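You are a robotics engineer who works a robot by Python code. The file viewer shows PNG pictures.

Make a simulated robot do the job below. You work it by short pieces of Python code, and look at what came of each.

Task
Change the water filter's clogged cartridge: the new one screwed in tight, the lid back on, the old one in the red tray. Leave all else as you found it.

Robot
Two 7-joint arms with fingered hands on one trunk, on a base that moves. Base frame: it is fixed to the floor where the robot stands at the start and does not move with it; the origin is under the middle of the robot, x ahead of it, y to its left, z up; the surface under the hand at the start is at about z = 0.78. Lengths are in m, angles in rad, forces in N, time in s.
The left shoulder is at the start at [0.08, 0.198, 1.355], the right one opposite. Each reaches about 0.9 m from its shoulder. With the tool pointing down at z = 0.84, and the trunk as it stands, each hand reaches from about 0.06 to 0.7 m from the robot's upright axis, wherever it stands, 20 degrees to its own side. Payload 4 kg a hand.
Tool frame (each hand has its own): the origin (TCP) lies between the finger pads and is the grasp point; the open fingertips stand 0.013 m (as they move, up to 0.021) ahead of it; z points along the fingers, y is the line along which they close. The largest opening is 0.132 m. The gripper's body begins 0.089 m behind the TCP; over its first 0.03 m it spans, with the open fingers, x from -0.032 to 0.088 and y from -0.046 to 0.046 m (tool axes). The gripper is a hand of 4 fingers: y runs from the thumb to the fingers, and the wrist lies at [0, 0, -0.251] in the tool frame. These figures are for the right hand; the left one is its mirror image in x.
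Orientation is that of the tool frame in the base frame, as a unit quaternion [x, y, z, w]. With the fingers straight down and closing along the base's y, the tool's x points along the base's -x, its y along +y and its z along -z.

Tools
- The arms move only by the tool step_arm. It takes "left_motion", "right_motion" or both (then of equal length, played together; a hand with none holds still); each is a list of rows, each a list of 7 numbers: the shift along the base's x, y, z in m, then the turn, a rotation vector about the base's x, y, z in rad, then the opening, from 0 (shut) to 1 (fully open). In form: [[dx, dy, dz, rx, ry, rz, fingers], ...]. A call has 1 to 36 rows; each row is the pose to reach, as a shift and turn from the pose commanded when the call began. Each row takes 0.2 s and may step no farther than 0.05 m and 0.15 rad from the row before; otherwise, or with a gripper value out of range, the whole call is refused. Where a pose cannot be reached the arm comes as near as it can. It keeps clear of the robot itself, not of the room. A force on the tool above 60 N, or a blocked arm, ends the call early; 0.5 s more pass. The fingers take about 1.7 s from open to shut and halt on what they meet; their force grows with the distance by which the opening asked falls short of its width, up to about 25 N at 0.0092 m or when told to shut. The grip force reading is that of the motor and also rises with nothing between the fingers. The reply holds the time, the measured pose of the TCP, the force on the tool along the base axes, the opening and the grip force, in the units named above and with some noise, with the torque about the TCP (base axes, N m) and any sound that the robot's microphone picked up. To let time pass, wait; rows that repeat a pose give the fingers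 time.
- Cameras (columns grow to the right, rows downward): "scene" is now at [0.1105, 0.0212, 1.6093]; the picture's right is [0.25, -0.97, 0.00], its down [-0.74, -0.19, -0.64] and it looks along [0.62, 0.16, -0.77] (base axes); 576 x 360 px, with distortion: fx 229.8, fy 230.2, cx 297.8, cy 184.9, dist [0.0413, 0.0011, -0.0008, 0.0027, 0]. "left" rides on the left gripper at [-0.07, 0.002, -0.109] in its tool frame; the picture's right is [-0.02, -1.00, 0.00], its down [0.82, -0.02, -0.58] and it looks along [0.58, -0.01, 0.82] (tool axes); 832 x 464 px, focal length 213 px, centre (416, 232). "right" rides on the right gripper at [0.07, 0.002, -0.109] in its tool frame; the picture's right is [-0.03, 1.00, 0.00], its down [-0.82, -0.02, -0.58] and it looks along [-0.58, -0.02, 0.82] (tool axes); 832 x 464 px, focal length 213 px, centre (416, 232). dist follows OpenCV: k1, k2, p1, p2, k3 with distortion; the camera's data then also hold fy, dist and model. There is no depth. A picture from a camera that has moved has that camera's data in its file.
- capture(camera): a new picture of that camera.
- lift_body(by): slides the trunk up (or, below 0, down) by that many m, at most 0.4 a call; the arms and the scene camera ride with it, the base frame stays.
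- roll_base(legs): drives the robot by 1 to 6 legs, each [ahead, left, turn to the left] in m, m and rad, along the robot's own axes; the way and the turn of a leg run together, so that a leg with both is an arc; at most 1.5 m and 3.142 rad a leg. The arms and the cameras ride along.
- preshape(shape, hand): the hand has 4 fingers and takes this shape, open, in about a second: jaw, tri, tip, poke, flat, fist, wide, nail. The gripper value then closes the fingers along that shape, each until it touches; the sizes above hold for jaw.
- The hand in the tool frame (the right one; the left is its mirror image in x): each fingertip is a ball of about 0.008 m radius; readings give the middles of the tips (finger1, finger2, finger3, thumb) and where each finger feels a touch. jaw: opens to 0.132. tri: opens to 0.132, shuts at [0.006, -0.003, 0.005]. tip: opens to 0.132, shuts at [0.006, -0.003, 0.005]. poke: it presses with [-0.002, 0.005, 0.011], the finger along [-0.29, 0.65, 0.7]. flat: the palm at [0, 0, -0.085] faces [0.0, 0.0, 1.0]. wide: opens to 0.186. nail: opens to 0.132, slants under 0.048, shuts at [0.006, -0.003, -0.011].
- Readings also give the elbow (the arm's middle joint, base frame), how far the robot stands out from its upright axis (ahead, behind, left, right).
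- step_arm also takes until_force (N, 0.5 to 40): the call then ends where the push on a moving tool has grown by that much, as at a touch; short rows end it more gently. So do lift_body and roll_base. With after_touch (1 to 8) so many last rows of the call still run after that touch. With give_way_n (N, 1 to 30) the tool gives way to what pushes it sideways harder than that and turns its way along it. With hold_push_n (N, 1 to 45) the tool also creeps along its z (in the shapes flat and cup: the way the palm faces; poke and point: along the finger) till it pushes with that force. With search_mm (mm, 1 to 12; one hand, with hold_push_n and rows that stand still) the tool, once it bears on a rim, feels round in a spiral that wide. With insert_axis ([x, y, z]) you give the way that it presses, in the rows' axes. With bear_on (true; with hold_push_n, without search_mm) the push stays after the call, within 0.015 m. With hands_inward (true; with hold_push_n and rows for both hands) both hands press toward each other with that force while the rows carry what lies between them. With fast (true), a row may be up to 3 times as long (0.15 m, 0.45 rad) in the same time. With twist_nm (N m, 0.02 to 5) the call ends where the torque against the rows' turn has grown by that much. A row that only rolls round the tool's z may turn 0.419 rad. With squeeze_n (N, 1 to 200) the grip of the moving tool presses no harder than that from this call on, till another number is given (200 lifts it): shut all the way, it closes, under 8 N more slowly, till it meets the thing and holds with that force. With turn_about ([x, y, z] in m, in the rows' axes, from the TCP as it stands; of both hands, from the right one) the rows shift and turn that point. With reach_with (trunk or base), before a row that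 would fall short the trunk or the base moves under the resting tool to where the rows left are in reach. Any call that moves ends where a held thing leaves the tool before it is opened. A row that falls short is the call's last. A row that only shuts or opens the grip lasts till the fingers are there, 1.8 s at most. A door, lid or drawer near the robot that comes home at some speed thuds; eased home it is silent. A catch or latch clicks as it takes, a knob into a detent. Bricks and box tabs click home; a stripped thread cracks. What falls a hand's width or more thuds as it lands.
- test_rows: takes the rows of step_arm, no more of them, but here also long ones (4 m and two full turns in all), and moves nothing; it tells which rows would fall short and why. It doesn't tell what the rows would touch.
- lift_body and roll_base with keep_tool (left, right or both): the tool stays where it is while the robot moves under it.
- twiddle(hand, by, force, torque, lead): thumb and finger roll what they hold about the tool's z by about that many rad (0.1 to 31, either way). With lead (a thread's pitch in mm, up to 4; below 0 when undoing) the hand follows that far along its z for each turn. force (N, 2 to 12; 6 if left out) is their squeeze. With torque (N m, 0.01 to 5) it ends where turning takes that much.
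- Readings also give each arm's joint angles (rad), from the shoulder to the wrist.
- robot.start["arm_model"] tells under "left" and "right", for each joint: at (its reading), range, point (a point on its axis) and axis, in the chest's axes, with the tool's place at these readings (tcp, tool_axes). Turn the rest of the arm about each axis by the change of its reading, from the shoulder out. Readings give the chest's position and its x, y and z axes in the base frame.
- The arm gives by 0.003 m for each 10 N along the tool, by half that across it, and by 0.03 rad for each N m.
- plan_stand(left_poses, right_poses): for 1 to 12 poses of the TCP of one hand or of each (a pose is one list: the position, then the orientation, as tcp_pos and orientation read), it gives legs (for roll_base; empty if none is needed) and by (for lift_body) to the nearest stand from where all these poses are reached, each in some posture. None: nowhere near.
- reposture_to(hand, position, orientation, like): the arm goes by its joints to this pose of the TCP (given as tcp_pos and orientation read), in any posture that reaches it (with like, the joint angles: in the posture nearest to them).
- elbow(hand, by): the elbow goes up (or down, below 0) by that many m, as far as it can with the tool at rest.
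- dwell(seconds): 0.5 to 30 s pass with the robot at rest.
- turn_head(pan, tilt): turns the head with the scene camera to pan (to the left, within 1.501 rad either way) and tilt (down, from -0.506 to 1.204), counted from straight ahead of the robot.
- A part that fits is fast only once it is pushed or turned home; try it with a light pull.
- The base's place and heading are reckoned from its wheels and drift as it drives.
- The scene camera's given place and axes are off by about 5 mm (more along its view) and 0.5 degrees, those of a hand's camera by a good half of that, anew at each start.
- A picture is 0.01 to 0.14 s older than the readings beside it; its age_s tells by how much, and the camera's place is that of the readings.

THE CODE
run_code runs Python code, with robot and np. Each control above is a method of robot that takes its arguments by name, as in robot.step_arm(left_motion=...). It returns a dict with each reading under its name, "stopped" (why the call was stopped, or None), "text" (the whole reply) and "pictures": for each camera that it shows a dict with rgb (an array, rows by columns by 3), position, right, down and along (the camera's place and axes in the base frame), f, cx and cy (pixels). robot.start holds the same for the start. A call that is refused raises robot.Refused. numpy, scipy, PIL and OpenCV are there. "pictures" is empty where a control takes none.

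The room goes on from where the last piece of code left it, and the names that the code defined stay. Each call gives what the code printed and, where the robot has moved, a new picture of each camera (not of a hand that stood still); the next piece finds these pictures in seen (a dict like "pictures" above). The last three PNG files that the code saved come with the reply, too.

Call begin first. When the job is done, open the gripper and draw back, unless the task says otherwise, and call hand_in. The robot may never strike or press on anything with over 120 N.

Request:
begin()

```text
The code runs in /workdir/runs/start0.
time: 0.0
left_tcp_pos: [0.3592, 0.3911, 0.9868]
left_orientation: [0.0, 1.0, 0.001, 0.0]
left_wrist_force: [-0.3, -0.4, 0.5]
left_moment: [0.0, 0.02, 0.02]
left_finger_gap: 0.1318
left_grip_force: 0.0
left_shape: jaw
left_fingertips: [[-0.0171, 0.0739, 0.0043], [0.0179, 0.0737, 0.0049], [0.0184, -0.0745, 0.0046], [-0.0181, -0.0736, 0.0052]]
left_joint angles: [0.609, -0.723, 1.607, 1.096, 1.07, -2.609, 2.033]
left_elbow: [0.1151, 0.2199, 1.1513]
right_tcp_pos: [0.6056, -0.0105, 1.0689]
right_orientation: [0.0, 1.0, 0.0, -0.001]
right_wrist_force: [-0.7, 0.3, 0.0]
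right_moment: [-0.03, -0.03, 0.02]
right_finger_gap: 0.1317
right_grip_force: 0.0
right_shape: jaw
right_fingertips: [[0.0178, 0.0737, 0.005], [-0.0182, 0.0743, 0.0048], [-0.0176, -0.0739, 0.0049], [0.0178, -0.0735, 0.004]]
right_joint angles: [-0.342, 0.627, 0.679, 0.757, 1.843, 2.864, 0.614]
right_elbow: [0.3351, -0.1068, 1.2111]
trunk travel left (down, up): [-0.764, 0.076]
robot x, y, heading: [-0.0019, -0.0009, 0.0]
stands out: [0.668, 0.275, 0.474, 0.283]
chest position: [0.0025, 0.0013, 1.3557]
chest axes: [[1.0, 0.0, -0.0023], [0.0, 1.0, -0.0009], [0.0023, 0.0009, 1.0]]
head pan, tilt: [0.251, 0.871]
at 0 s; pictures: scene, right, left
```

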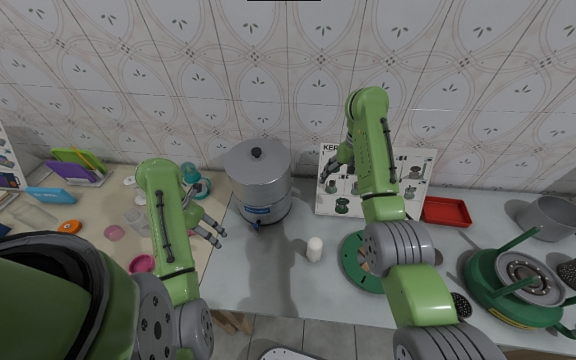

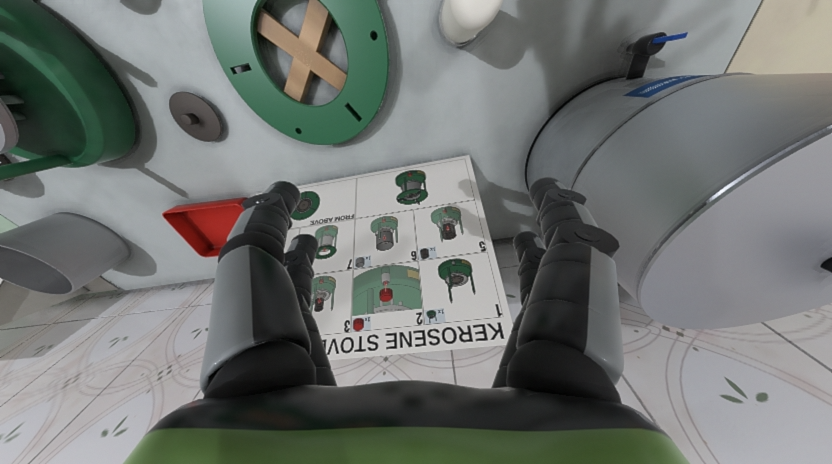

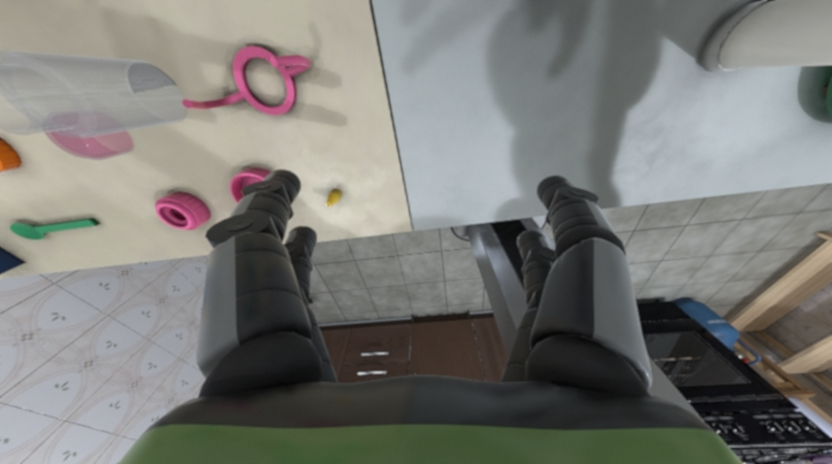

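```python
from PIL import Image
import cv2, os
print(robot.start.keys())
for k,v in robot.start['pictures'].items():
    print(k,{a:(b if a!='rgb' else b.shape) for a,b in v.items()})
print(robot.start['arm_model'])
def save(p,name,box=None,s=3):
    im=Image.fromarray(p['rgb'] if isinstance(p,dict) else p)
    if box: im=im.crop(box)
    im=im.resize((int(im.width*s),int(im.height*s)),Image.LANCZOS)
    im.save(name)
save(robot.start['pictures']['scene'],'a.png',(170,100,500,320),4)
print(os.getcwd(),os.listdir('.'))
```

```text
dict_keys(['stopped', 'text', 'time', 'left_tcp_pos', 'left_orientation', 'left_wrist_force', 'left_moment', 'left_finger_gap', 'left_grip_force', 'left_shape', 'left_fingertips', 'left_joint angles', 'left_elbow', 'right_tcp_pos', 'right_orientation', 'right_wrist_force', 'right_moment', 'right_finger_gap', 'right_grip_force', 'right_shape', 'right_fingertips', 'right_joint angles', 'right_elbow', 'trunk travel left (down, up)', 'robot x, y, heading', 'stands out', 'chest position', 'chest axes', 'head pan, tilt', 'pictures', 'arm_model'])
scene {'position': array([0.1105, 0.0212, 1.6093]), 'right': array([ 2.480e-01, -9.688e-01,  3.000e-04]), 'down': array([-0.7425, -0.1903, -0.6422]), 'along': array([ 0.6223,  0.159 , -0.7665]), 'f': 229.8, 'cx': 297.8, 'cy': 184.9, 'fy': 230.2, 'dist': array([ 0.0413,  0.0011, -0.0008,  0.0027,  0.    ]), 'model': 'radial', 'age_s': 0.042, 'rgb': (360, 576, 3)}
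right {'position': array([ 0.5383, -0.0079,  1.1774]), 'right': array([ 0.0257,  0.9997, -0.0015]), 'down': array([ 0.8168, -0.0201,  0.5766]), 'along': array([ 0.5763, -0.016 , -0.817 ]), 'f': 212.7, 'cx': 416.0, 'cy': 232.0, 'age_s': 0.033, 'rgb': (464, 832, 3)}
left {'position': array([0.4292, 0.3919, 1.095 ]), 'right': array([ 0.0241, -0.9997, -0.0019]), 'down': array([-0.8161, -0.0208,  0.5776]), 'along': array([-0.5774, -0.0123, -0.8164]), 'f': 212.7, 'cx': 416.0, 'cy': 232.0, 'age_s': 0.015, 'rgb': (464, 832, 3)}
{'left': {'at': [0.60842, -0.72274, 1.60745, 1.09589, 1.07041, -2.60857, 2.03244], 'range': [[-1.8675, 1.8675], [-1.15192, 2.16421], [-0.45379, 1.65806], [0.03491, 2.56563], [-2.86234, 2.86234], [-2.86234, 2.86234], [-3.00197, 3.00197]], 'point': [[0.0767, 0.1962, 0.1005], [0.0769, 0.1963, 0.0005], [-0.0139, 0.1329, -0.1257], [0.1116, 0.2203, -0.2039], [0.1968, 0.2797, -0.1978], [0.3528, 0.3884, -0.1147], [0.3531, 0.3886, -0.1847]], 'axis': [[-0.0023, -0.0009, 1.0], [0.5716, -0.8206, 0.0005], [0.5716, -0.8206, 0.0005], [0.5716, -0.8206, 0.0005], [-0.7517, -0.5239, -0.4006], [-0.3885, -0.7766, 0.496], [-0.0044, -0.0032, 1.0]], 'slides': [False, False, False, False, False, False, False], 'tcp': [0.3539, 0.3892, -0.366], 'tool_axes': [[-1.0, 0.0007, -0.0044], [0.0007, 1.0, 0.0032], [0.0044, 0.0032, -1.0]]}, 'right': {'at': [-0.34174, 0.62692, 0.67823, 0.75747, 1.84237, 2.86443, 0.61348], 'range': [[-1.8675, 1.8675], [-1.15192, 2.16421], [-0.45379, 1.65806], [0.03491, 2.56563], [-2.86234, 2.86234], [-2.86234, 2.86234], [-3.00197, 3.00197]], 'point': [[0.0767, -0.1989, 0.1002], [0.0769, -0.1988, 0.0001], [0.1701, -0.1656, -0.1356], [0.3317, -0.1082, -0.1445], [0.4288, -0.0736, -0.1299], [0.6009, -0.0124, -0.0315], [0.6011, -0.0124, -0.1015]], 'axis': [[0.0023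, 0.0009, -1.0], [0.3351, -0.9422, -0.0001], [0.3351, -0.9422, -0.0001], [0.3351, -0.9422, -0.0001], [0.8294, 0.2949, 0.4744], [0.7098, 0.4991, -0.497], [0.0036, 0.0011, -1.0]], 'slides': [False, False, False, False, False, False, False], 'tcp': [0.6018, -0.0122, -0.2829], 'tool_axes': [[-1.0, 0.0, -0.0036], [0.0, 1.0, 0.0011], [0.0036, 0.0011, -1.0]]}}
/workdir/runs/start0 ['now.json', '.link', '.new', 'a.png', '.mark', '.shown', 'printed.txt', 'pics']
at 0 s; pictures: a.png
```

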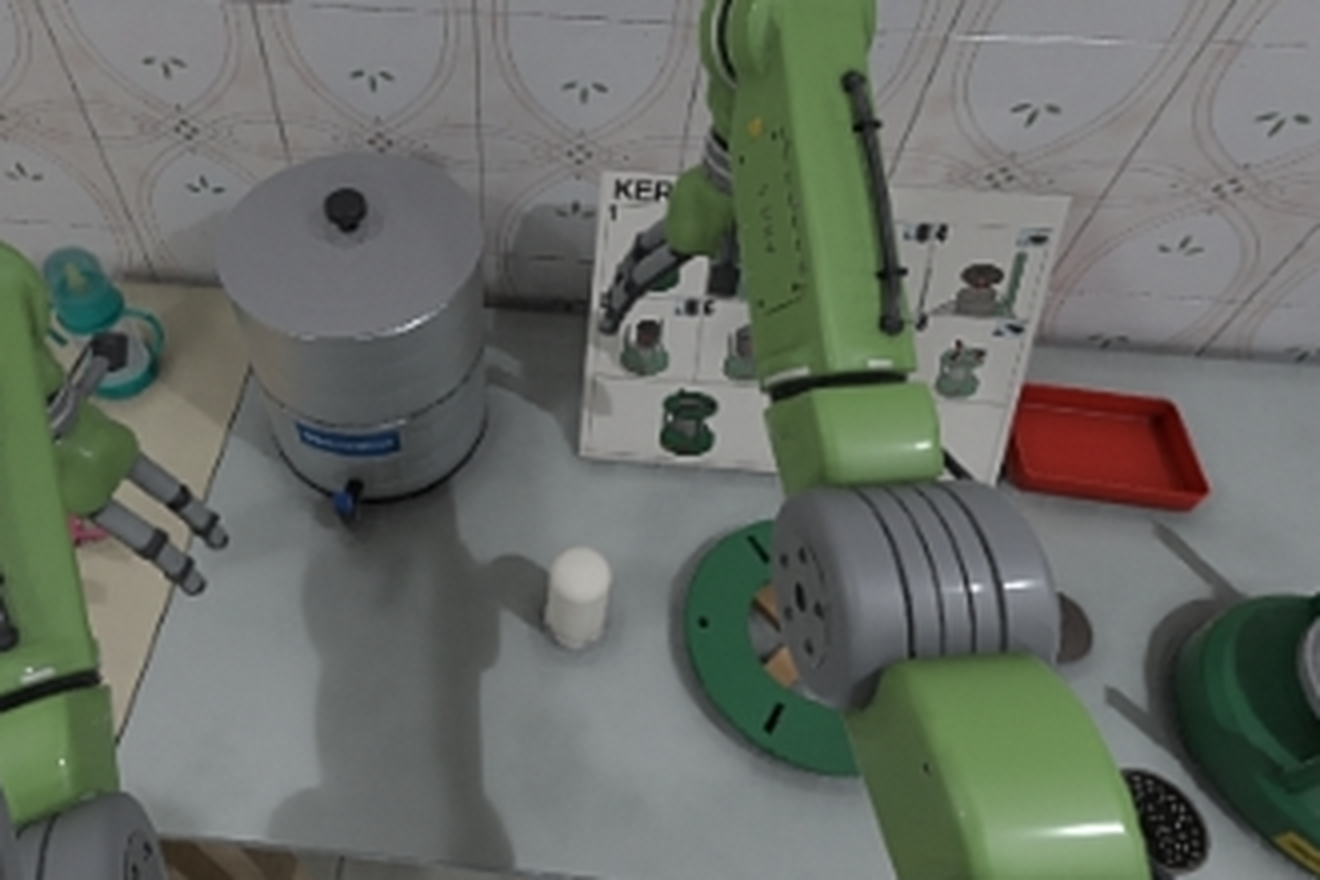

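```python
from scipy.spatial.transform import Rotation as R
np.set_printoptions(precision=4,suppress=True,linewidth=160)
def K(p): return np.array([[p['f'],0,p['cx']],[0,p.get('fy',p['f']),p['cy']],[0,0,1.]])
def ray(p,u,v):
    d=p.get('dist',None)
    if d is not None:
        x,y=cv2.undistortPoints(np.array([[[u,v]]],float),K(p),np.array(d,float))[0,0]
    else: x,y=(u-p['cx'])/p['f'],(v-p['cy'])/p['f']
    r=np.array(p['along'])+x*np.array(p['right'])+y*np.array(p['down'])
    return np.array(p['position']),r/np.linalg.norm(r)
def onz(p,u,v,z):
    o,r=ray(p,u,v); return o+r*(z-o[2])/r[2]
def proj(p,X):
    X=np.atleast_2d(np.array(X,float))-p['position']
    c=np.stack([X@p['right'],X@p['down'],X@p['along']],1)
    d=p.get('dist',None)
    uv,_=cv2.projectPoints(c,np.zeros(3),np.zeros(3),K(p),np.array(d,float) if d is not None else np.zeros(5))
    return uv[:,0,:]
def tri(obs):
    A=np.zeros((3,3));b=np.zeros(3)
    rs=[ray(*o) for o in obs]
    for o,r in rs:
        M=np.eye(3)-np.outer(r,r);A+=M;b+=M@o
    X=np.linalg.solve(A,b)
    return X,[np.linalg.norm(np.cross(X-o,r)) for o,r in rs]
P0=robot.start['pictures']
s=P0['scene'];r=P0['right'];l=P0['left']
def sc(x,y): return (170+x/4-0.375,100+y/4-0.375)
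print('cart base',onz(s,*sc(574,635),0.78),onz(r,463,25,0.78),onz(l,725,35,0.78))
print('knob',tri([(s,*sc(345,207)),(r,832,264)]))
print('tap',tri([(s,*sc(347,500)),(r,655,40)]))
for q in [(1022,385),(1170,398),(1208,492),(1003,470)]: print('tray',onz(s,*sc(*q),0.81))
for q in [(170,211),(200,256),(245,199)]: print('tray r',onz(r,*q,0.81))
print('filter base front',onz(s,*sc(370,500),0.78),onz(s,*sc(488,410),0.78),onz(s,*sc(275,430),0.78))
print('table edge',onz(s,*sc(160,838),0.78),onz(s,*sc(600,875),0.78),onz(s,*sc(118,745),0.78),onz(s,*sc(250,375),0.78),onz(s,*sc(520,308),0.78),onz(s,*sc(1300,365),0.78))
print('poster',onz(s,*sc(582,455),0.78),onz(s,*sc(995,482),0.78), tri([(s,*sc(604,172)),(r,513,345)]),tri([(s,*sc(582,455)),(r,470,155)]))
save(r,'b.png',None,2); save(l,'c.png',None,2)
```

```text
cart base [0.4545 0.0506 0.78  ] [0.4769 0.0568 0.78  ] [0.4789 0.0557 0.78  ]
knob (array([0.6671, 0.3179, 1.0568]), [np.float64(0.003897380299487385), np.float64(0.0038973802994876033)])
tap (array([0.5058, 0.2847, 0.8332]), [np.float64(0.003043312003018158), np.float64(0.0030433120030181554)])
tray [ 0.8353 -0.358   0.81  ]
tray [ 0.855  -0.5026  0.81  ]
tray [ 0.7413 -0.5153  0.81  ]
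tray [ 0.718 -0.33   0.81 ]
tray r [ 0.7346 -0.5008  0.81  ]
tray r [ 0.8528 -0.5139  0.81  ]
tray r [ 0.7124 -0.3393  0.81  ]
filter base front [0.5414 0.2826 0.78  ] [0.6807 0.1951 0.78  ] [0.5976 0.4125 0.78  ]
table edge [0.2102 0.3393 0.78  ] [ 0.2717 -0.0079  0.78  ] [0.2652 0.4087 0.78  ] [0.6606 0.471  0.78  ] [0.8367 0.1976 0.78  ] [ 0.967  -0.6646  0.78  ]
poster [0.649  0.0826 0.78  ] [ 0.7235 -0.3342  0.78  ] (array([0.7969, 0.1042, 1.0446]), [np.float64(0.0041474181437850454), np.float64(0.004147418143784969)]) (array([0.6473, 0.084 , 0.7844]), [np.float64(0.002038026104479321), np.float64(0.0020380261044793606)])
at 0 s; pictures: b.png, c.png
```

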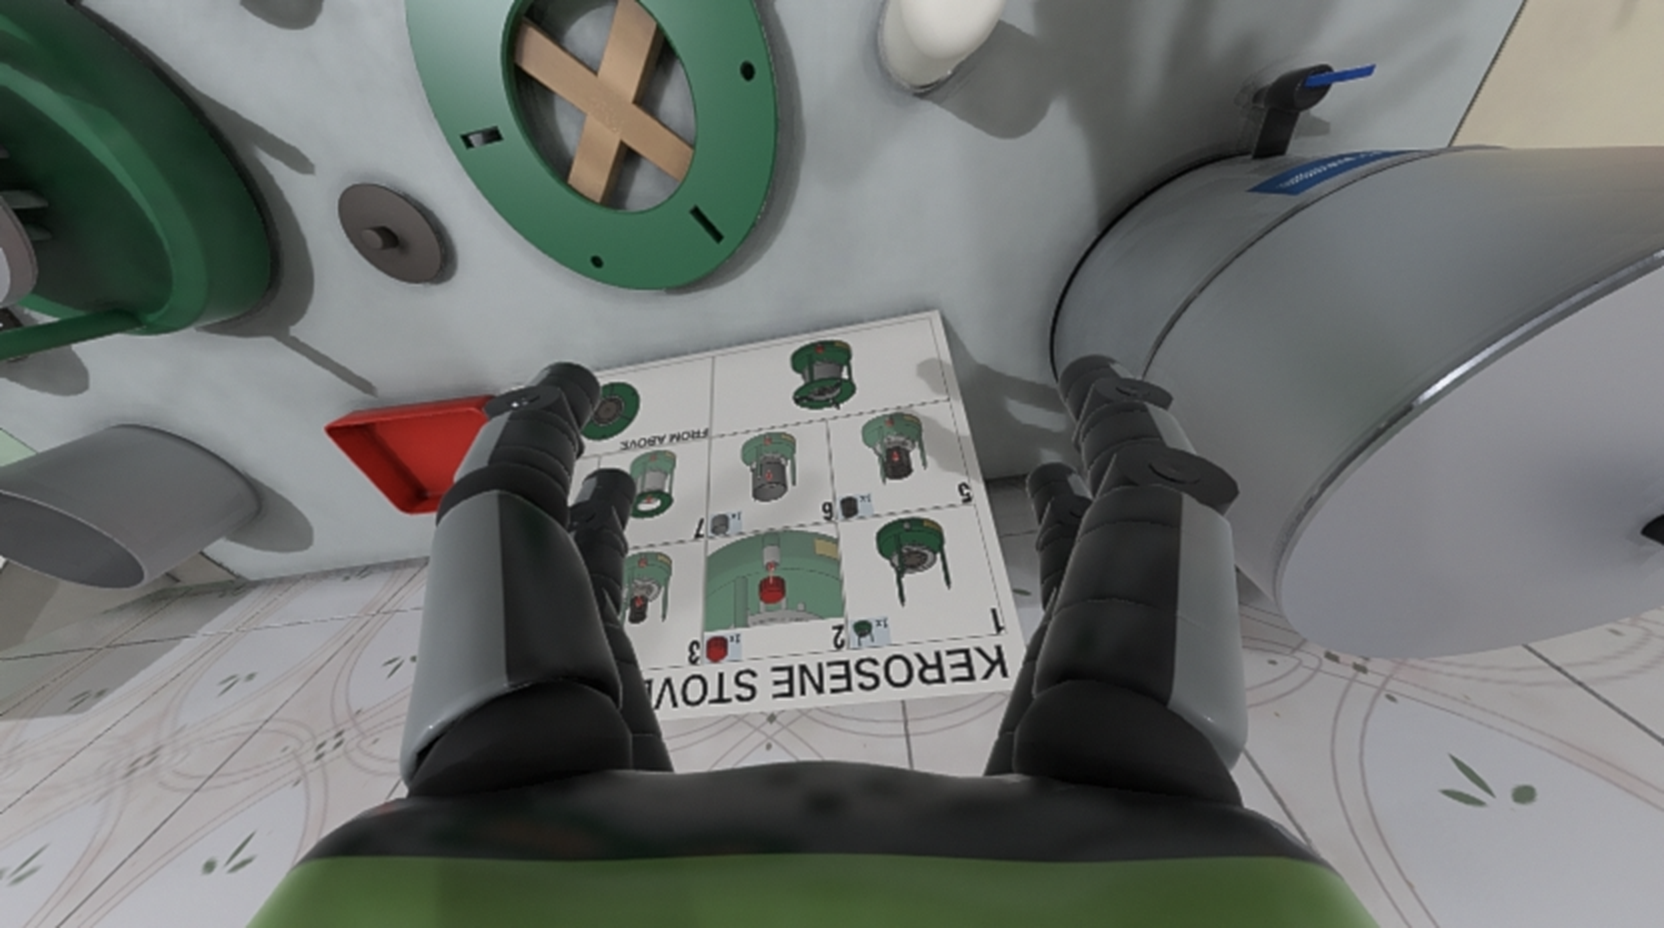

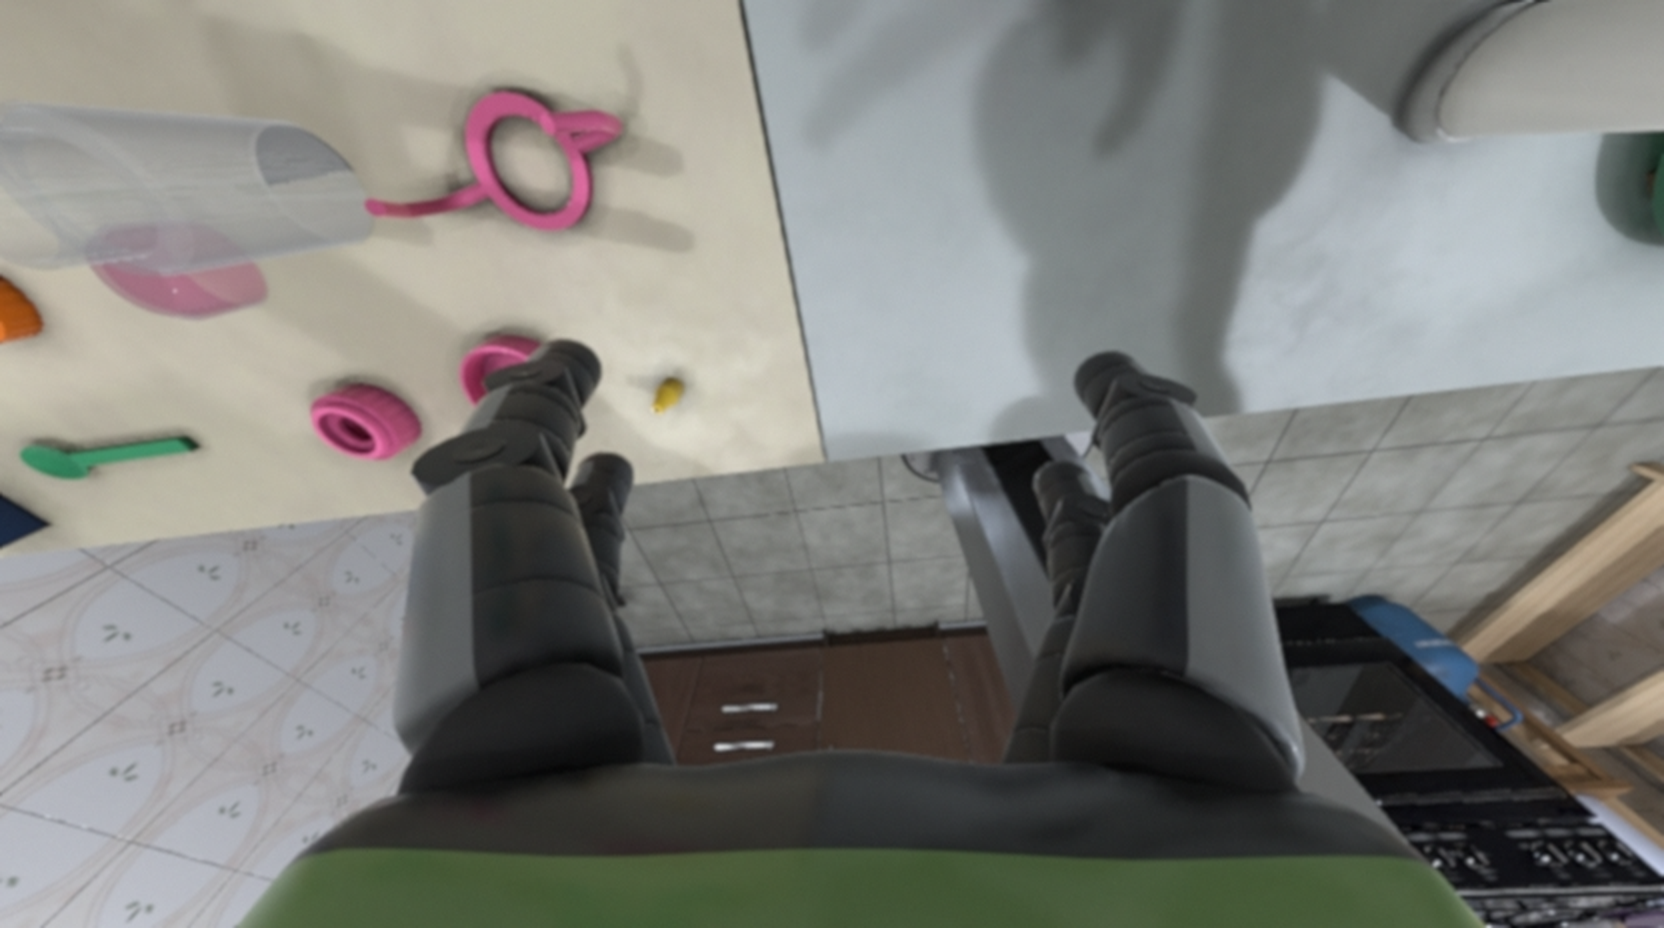

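```python
st=robot.start
def upd(x):
    global st
    st=x; return x
ims=[]
for i,(pan,tilt) in enumerate([(0,1.2),(0.9,1.1),(-0.8,1.0)]):
    upd(robot.turn_head(pan=pan,tilt=tilt))
    p=robot.capture(camera='scene')['pictures']['scene']; ims.append(p)
    save(p,f'h{i}.png',None,2.5)
upd(robot.turn_head(pan=0.35,tilt=0.8))
print(st['text'])
```

```text
time: 6.7
left_tcp_pos: [0.3596, 0.3908, 0.9869]
left_orientation: [0.0, 1.0, 0.0, -0.001]
left_wrist_force: [0.9, -0.3, 0.8]
left_moment: [0.02, 0.0, 0.02]
left_finger_gap: 0.1318
left_grip_force: 0.1
left_shape: jaw
left_fingertips: [[-0.0171, 0.0739, 0.0043], [0.0179, 0.0737, 0.0049], [0.0184, -0.0745, 0.0046], [-0.0181, -0.0736, 0.0052]]
left_joint angles: [0.607, -0.721, 1.609, 1.091, 1.072, -2.609, 2.035]
left_elbow: [0.1147, 0.2222, 1.1512]
right_tcp_pos: [0.6057, -0.0105, 1.0691]
right_orientation: [0.0, 1.0, -0.001, -0.001]
right_wrist_force: [-0.5, 0.3, -0.2]
right_moment: [0.01, -0.01, 0.0]
right_finger_gap: 0.1317
right_grip_force: 0.1
right_shape: jaw
right_fingertips: [[0.0178, 0.0737, 0.005], [-0.0182, 0.0743, 0.0048], [-0.0176, -0.0739, 0.0049], [0.0178, -0.0735, 0.004]]
right_joint angles: [-0.342, 0.628, 0.679, 0.754, 1.841, 2.866, 0.613]
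right_elbow: [0.3341, -0.1044, 1.211]
trunk travel left (down, up): [-0.764, 0.076]
robot x, y, heading: [-0.0019, -0.0009, 0.0]
stands out: [0.668, 0.275, 0.474, 0.283]
chest position: [0.0025, 0.0012, 1.3557]
chest axes: [[1.0, 0.0, -0.0023], [0.0, 1.0, -0.0009], [0.0023, 0.0009, 1.0]]
head pan, tilt: [0.351, 0.801]
at 7 s; pictures: scene, h0.png, h1.png, h2.png
```

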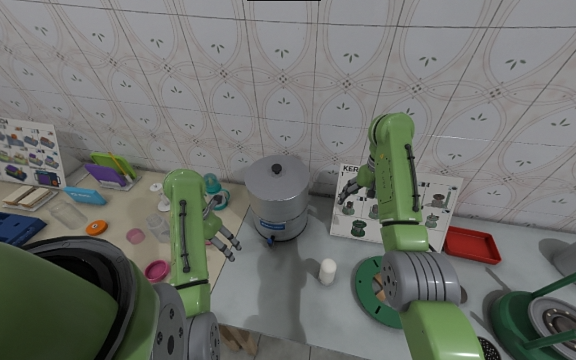

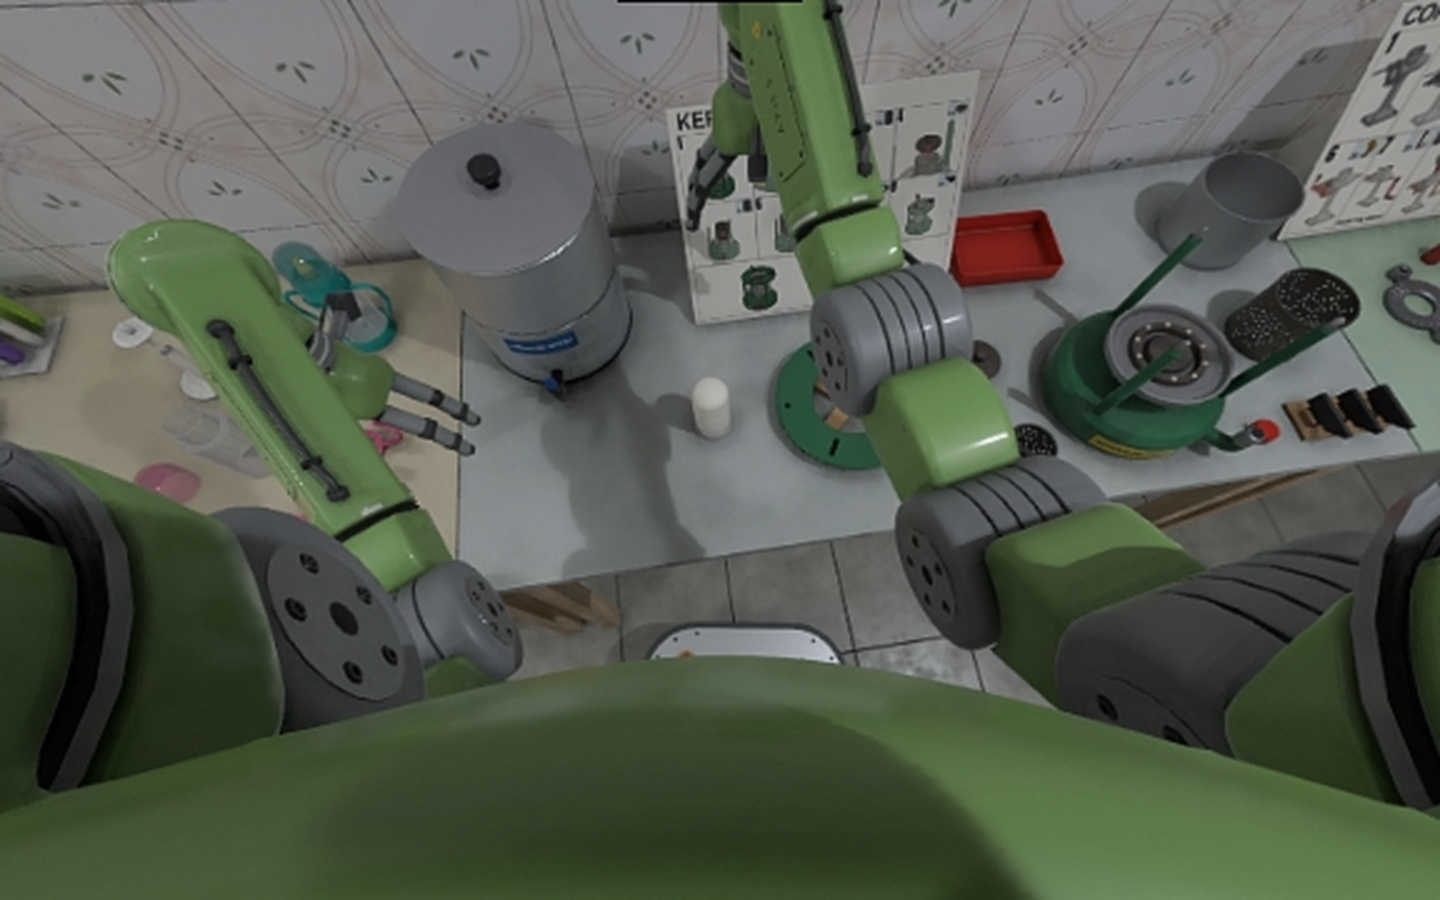

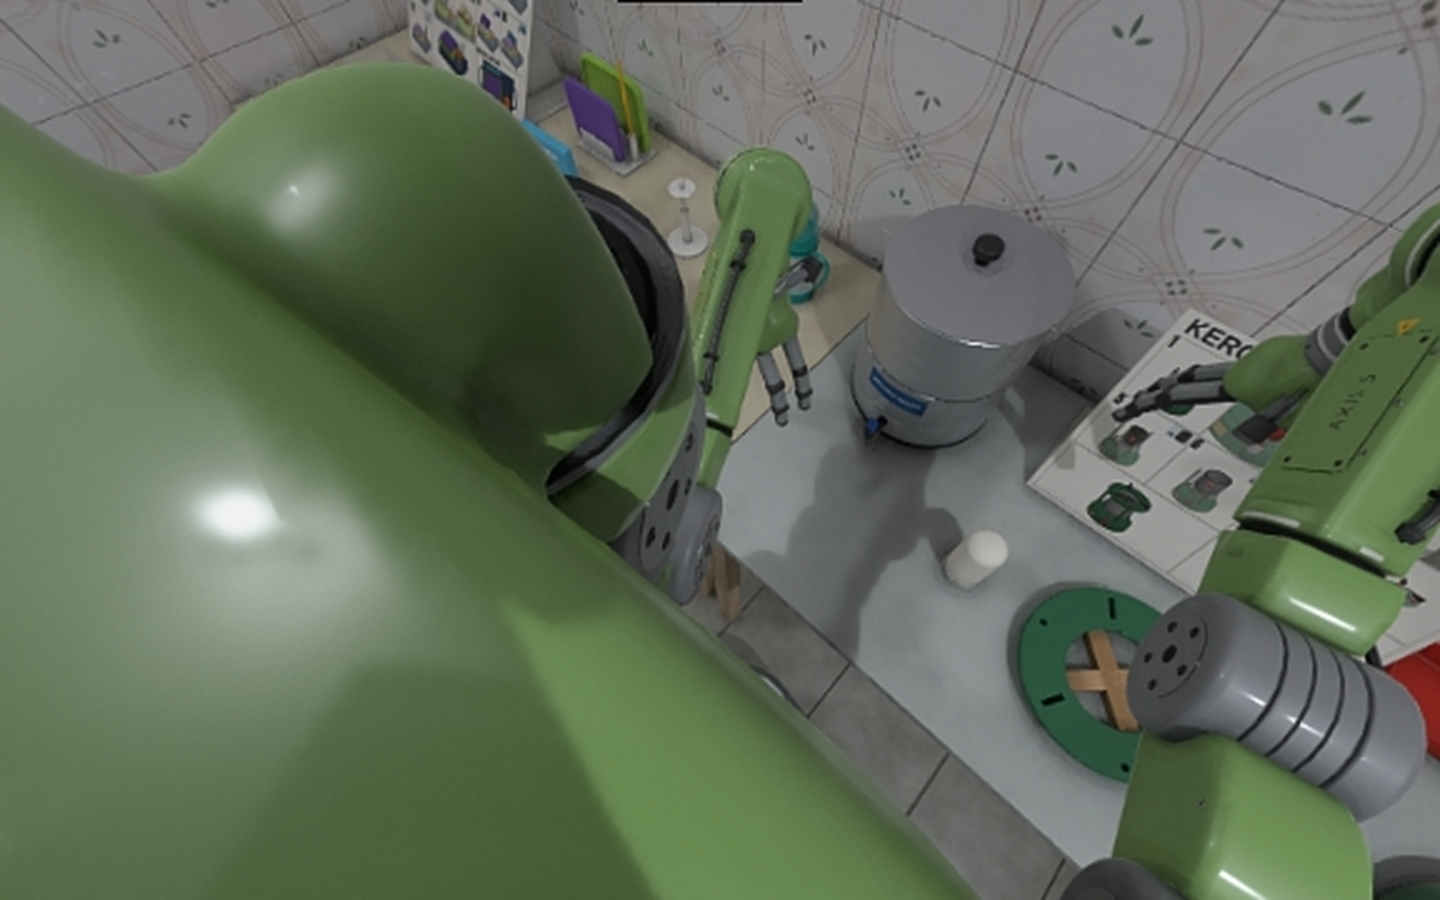

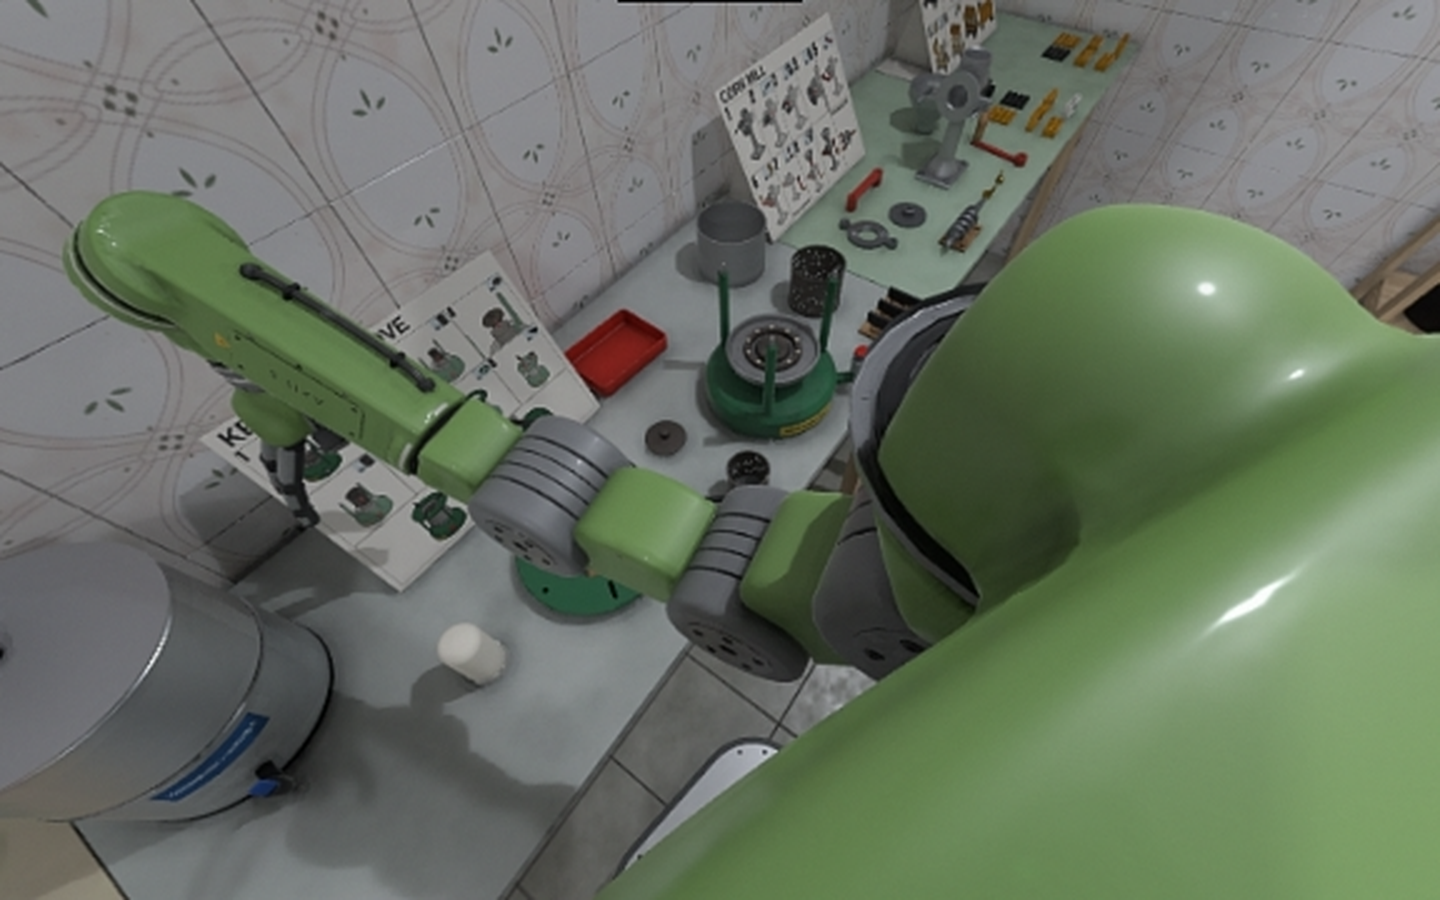

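```python
op={'left':1.0,'right':1.0}
def pos(h): return np.array(st[h+'_tcp_pos'])
def rot(h): return R.from_quat(st[h+'_orientation'])
DOWN=R.from_quat([0,1,0,0])
def yawR(deg): return R.from_euler('z',deg,degrees=True)*DOWN
def yaw(h):
    y=rot(h).apply([0,1,0]); return np.degrees(np.arctan2(-y[0],y[1]))
def brief(x=None,hands=('left','right')):
    x=x or st
    print('t',x['time'],'stopped:',x['stopped'])
    for h in hands:
        print(' ',h,np.array(x[h+'_tcp_pos']),'yaw %.1f'%yaw(h),'z',rot(h).apply([0,0,1]).round(3),'F',x[h+'_wrist_force'],'M',x[h+'_moment'],'gap',x[h+'_finger_gap'],'grip',x[h+'_grip_force'],'\n     q',x[h+'_joint angles'])
    known=set(robot.start.keys())
    for k in x:
        if k not in known: print('  ',k,':',x[k])
def mkrows(d,rv,o,step=0.035,astep=0.11,n=None):
    d=np.array(d,float);rv=np.array(rv,float)
    n=n or int(max(1,np.ceil(np.linalg.norm(d)/step),np.ceil(np.linalg.norm(rv)/astep)))
    return [[*(d*(i+1)/n),*(rv*(i+1)/n),o] for i in range(n)]
def rel(h,d=(0,0,0),rv=(0,0,0),o=None,step=0.035,astep=0.11,n=None,hold=0,**kw):
    if o is not None: op[h]=o
    rows=mkrows(d,rv,op[h],step,astep,n); rows+= [rows[-1]]*hold
    rows=[[float(a) for a in r_] for r_ in rows]
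    return upd(robot.step_arm(**{h+'_motion':rows},**kw))
def go(h,p=None,Rt=None,o=None,**kw):
    d=np.zeros(3) if p is None else np.array(p)-pos(h)
    rv=np.zeros(3) if Rt is None else (Rt*rot(h).inv()).as_rotvec()
    return rel(h,d,rv,o,**kw)
def test(h,p,Rt=None,n=4):
    d=np.array(p)-pos(h); rv=np.zeros(3) if Rt is None else (Rt*rot(h).inv()).as_rotvec()
    x=robot.test_rows(**{h+'_motion':[[float(a) for a in r_] for r_ in mkrows(d,rv,op[h],n=n)]}); return x['text']
def cap(c):
    return robot.capture(camera=c)['pictures'][c]
upd(robot.lift_body(by=0.05)); brief()
print(test('left',[0.42,0.36,1.16]))
print(test('left',[0.66,0.31,1.16],yawR(-90)))
print(test('left',[0.66,0.31,1.25],yawR(-90)))
print(test('left',[0.66,0.31,0.98],yawR(-90)))
print(test('left',[0.46,0.05,0.86],yawR(-90)))
print(test('right',[0.66,0.31,1.16]))
print(test('right',[0.79,-0.43,0.9]))
```

```text
t 7.9 stopped: None
  left [0.3595 0.3912 1.0364] yaw -0.0 z [-0.002  0.    -1.   ] F [-1.0, -0.2, 1.0] M [0.0, 0.01, -0.01] gap 0.1318 grip 0.1 
     q [0.609, -0.728, 1.627, 1.082, 1.075, -2.613, 2.037]
  right [ 0.6075 -0.01    1.1187] yaw 0.0 z [-0.002 -0.002 -1.   ] F [0.3, 0.3, 0.6] M [0.01, -0.01, 0.01] gap 0.1317 grip 0.0 
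     q [-0.342, 0.628, 0.691, 0.745, 1.833, 2.875, 0.604]
left hand would fall short: row 2, 3, 4 (row 2: joint 3, 6 at its end (1 is at the shoulder); short by 0.028 m and 0.0 rad; no clear posture reaches the last pose from here; it does with the base -0.1 m ahead and 0.0 to the left; it does with the tool turned by [0.367, -0.367, 0.0] rad about the base axes; with reach_with the robot looks for a place from which the rows are in reach)
left fingertips at the last pose, as now bent (base frame): [[0.436, 0.433, 1.156], [0.4, 0.433, 1.156], [0.4, 0.285, 1.156], [0.436, 0.285, 1.156]]
every row is in reach
left fingertips at the last pose, as now bent (base frame): [[0.732, 0.291, 1.156], [0.732, 0.327, 1.156], [0.584, 0.327, 1.156], [0.584, 0.291, 1.156]]
every row is in reach
left fingertips at the last pose, as now bent (base frame): [[0.732, 0.291, 1.246], [0.732, 0.327, 1.246], [0.584, 0.327, 1.246], [0.584, 0.291, 1.246]]
every row is in reach
left fingertips at the last pose, as now bent (base frame): [[0.732, 0.291, 0.976], [0.732, 0.327, 0.976], [0.584, 0.327, 0.976], [0.584, 0.291, 0.976]]
every row is in reach
left fingertips at the last pose, as now bent (base frame): [[0.532, 0.031, 0.856], [0.532, 0.067, 0.856], [0.384, 0.067, 0.856], [0.384, 0.031, 0.856]]
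right hand would fall short: row 2, 3, 4 (row 2: the arm is stretched; short by 0.005 m and 0.0 rad; no clear posture reaches the last pose from here; it does with the base 0.141 m ahead and 0.141 to the left; with reach_with the robot looks for a place from which the rows are in reach)
right fingertips at the last pose, as now bent (base frame): [[0.64, 0.383, 1.156], [0.676, 0.383, 1.156], [0.676, 0.235, 1.156], [0.64, 0.235, 1.156]]
right hand would fall short: row 3, 4 (row 3: the arm is stretched; short by 0.096 m and 0.0 rad; no clear posture reaches the last pose from here; it does with the base 0.2 m ahead and 0.0 to the left and the trunk moved by -0.15; with reach_with the robot looks for a place from which the rows are in reach)
right fingertips at the last pose, as now bent (base frame): [[0.77, -0.357, 0.896], [0.806, -0.357, 0.896], [0.806, -0.505, 0.896], [0.77, -0.505, 0.896]]
at 8 s; pictures: scene, right, left
```

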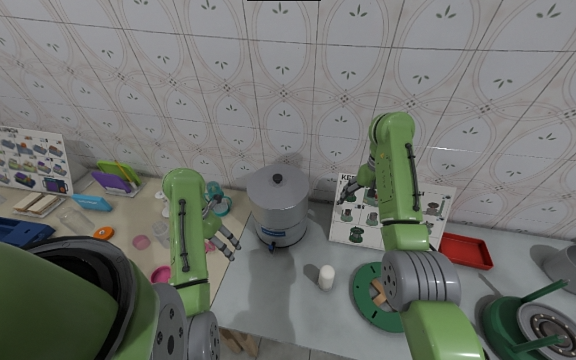

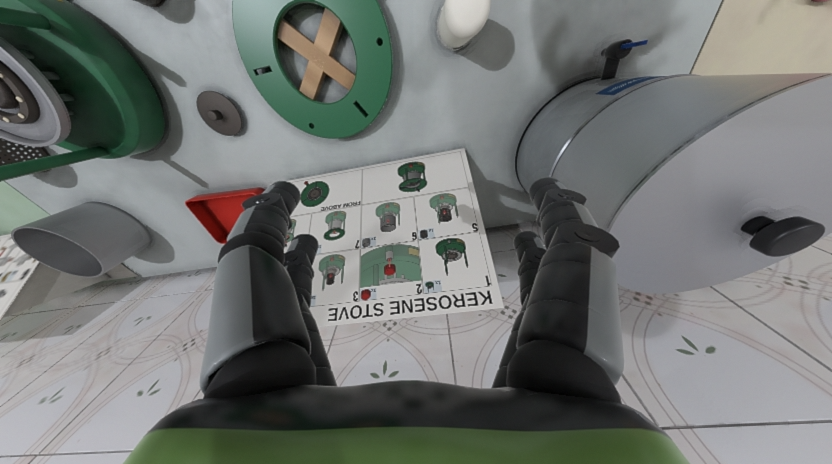

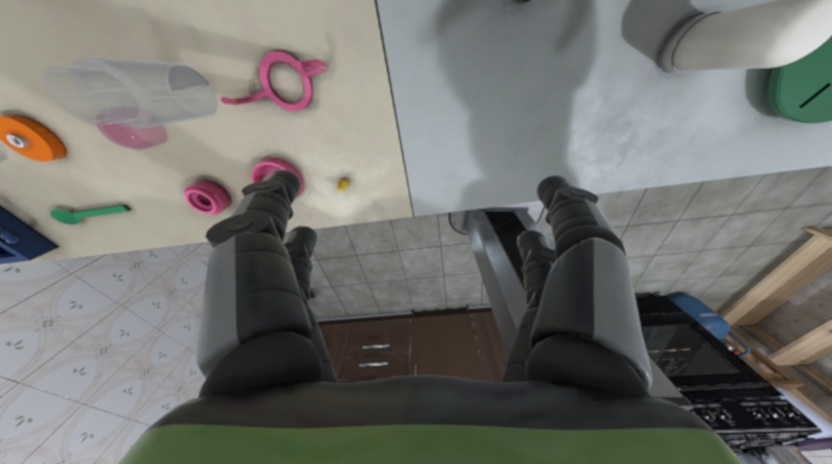

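```python
P1=dict(seen)
print(test('left',[0.45,0.37,1.10],yawR(-80)))
go('left',[0.45,0.37,1.10],yawR(-80)); brief()
pa=cap('left')
go('left',[0.58,0.31,1.14],yawR(-170)); brief()
```

```text
every row is in reach
left fingertips at the last pose, as now bent (base frame): [[0.524, 0.364, 1.096], [0.518, 0.399, 1.096], [0.372, 0.374, 1.096], [0.378, 0.338, 1.096]]
t 11.7 stopped: None
  left [0.4478 0.3697 1.1006] yaw -80.2 z [ 0.006 -0.002 -1.   ] F [0.2, 0.5, -0.4] M [0.04, -0.01, 0.0] gap 0.1318 grip 0.1 
     q [0.442, -0.34, 1.688, 0.726, 1.323, -2.882, 1.051]
  right [ 0.6073 -0.01    1.1192] yaw 0.0 z [-0.002 -0.002 -1.   ] F [-0.3, -1.0, 0.4] M [0.05, 0.03, 0.01] gap 0.1317 grip 0.0 
     q [-0.342, 0.627, 0.716, 0.724, 1.822, 2.885, 0.593]
   left joints allow a turn about the tool's z of : [4.014, -1.92]
t 15.2 stopped: None
  left [0.5803 0.3086 1.1399] yaw -170.1 z [-0.006 -0.001 -1.   ] F [0.2, -0.7, 0.0] M [0.01, 0.06, -0.02] gap 0.1318 grip 0.1 
     q [0.218, 0.307, 1.309, 0.389, 1.134, -2.684, -0.483]
  right [ 0.6074 -0.0101  1.1188] yaw 0.0 z [-0.002 -0.002 -1.   ] F [0.3, 0.5, 0.0] M [-0.03, 0.0, 0.03] gap 0.1317 grip 0.0 
     q [-0.342, 0.62, 0.644, 0.796, 1.855, 2.848, 0.628]
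   left joints allow a turn about the tool's z of : [2.618, -3.665]
at 15 s; pictures: scene, left
```

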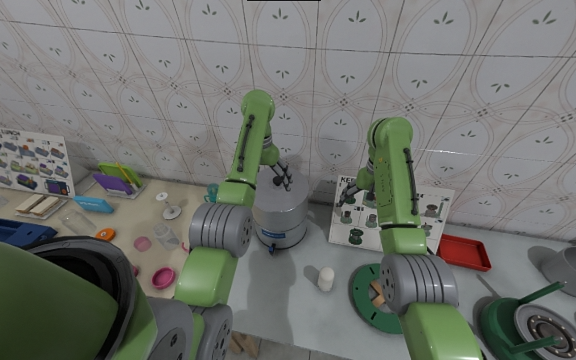

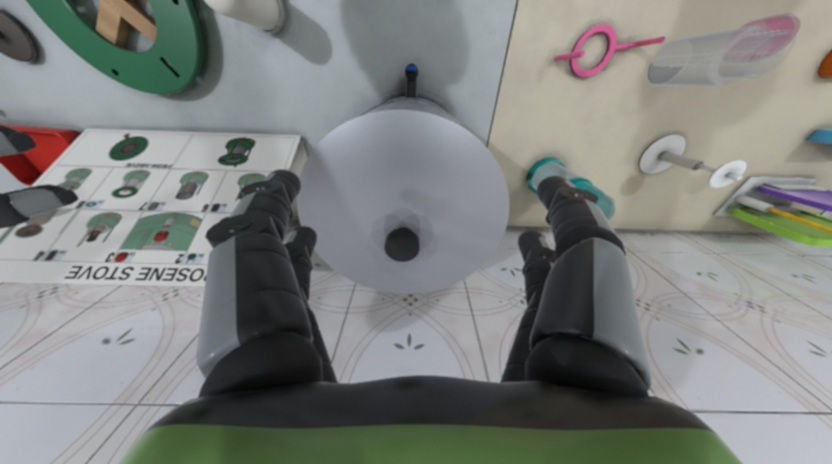

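```python
pb=seen['left']
save(pb,'a.png',(280,80,540,310),4)
save(P1['right'],'b.png',(572,60,832,310),4)
go('left',[0.655,0.313,1.14],yawR(-170)); brief()
pc=cap('left')
save(pc,'c.png',(260,0,580,260),4)
```

```text
t 16.2 stopped: None
  left [0.655  0.313  1.1388] yaw -169.7 z [-0.     0.002 -1.   ] F [0.3, 0.1, -0.3] M [0.0, 0.01, -0.03] gap 0.1318 grip 0.0 
     q [0.197, 0.737, 0.836, 0.332, 0.937, -2.44, -0.651]
  right [ 0.6079 -0.0097  1.1186] yaw 0.0 z [-0.002 -0.002 -1.   ] F [0.7, -0.1, 0.4] M [0.02, -0.01, -0.01] gap 0.1317 grip 0.1 
     q [-0.344, 0.616, 0.641, 0.803, 1.857, 2.847, 0.632]
   left joints allow a turn about the tool's z of : [2.618, -3.665]
at 16 s; pictures: scene, left, a.png, b.png, c.png
```

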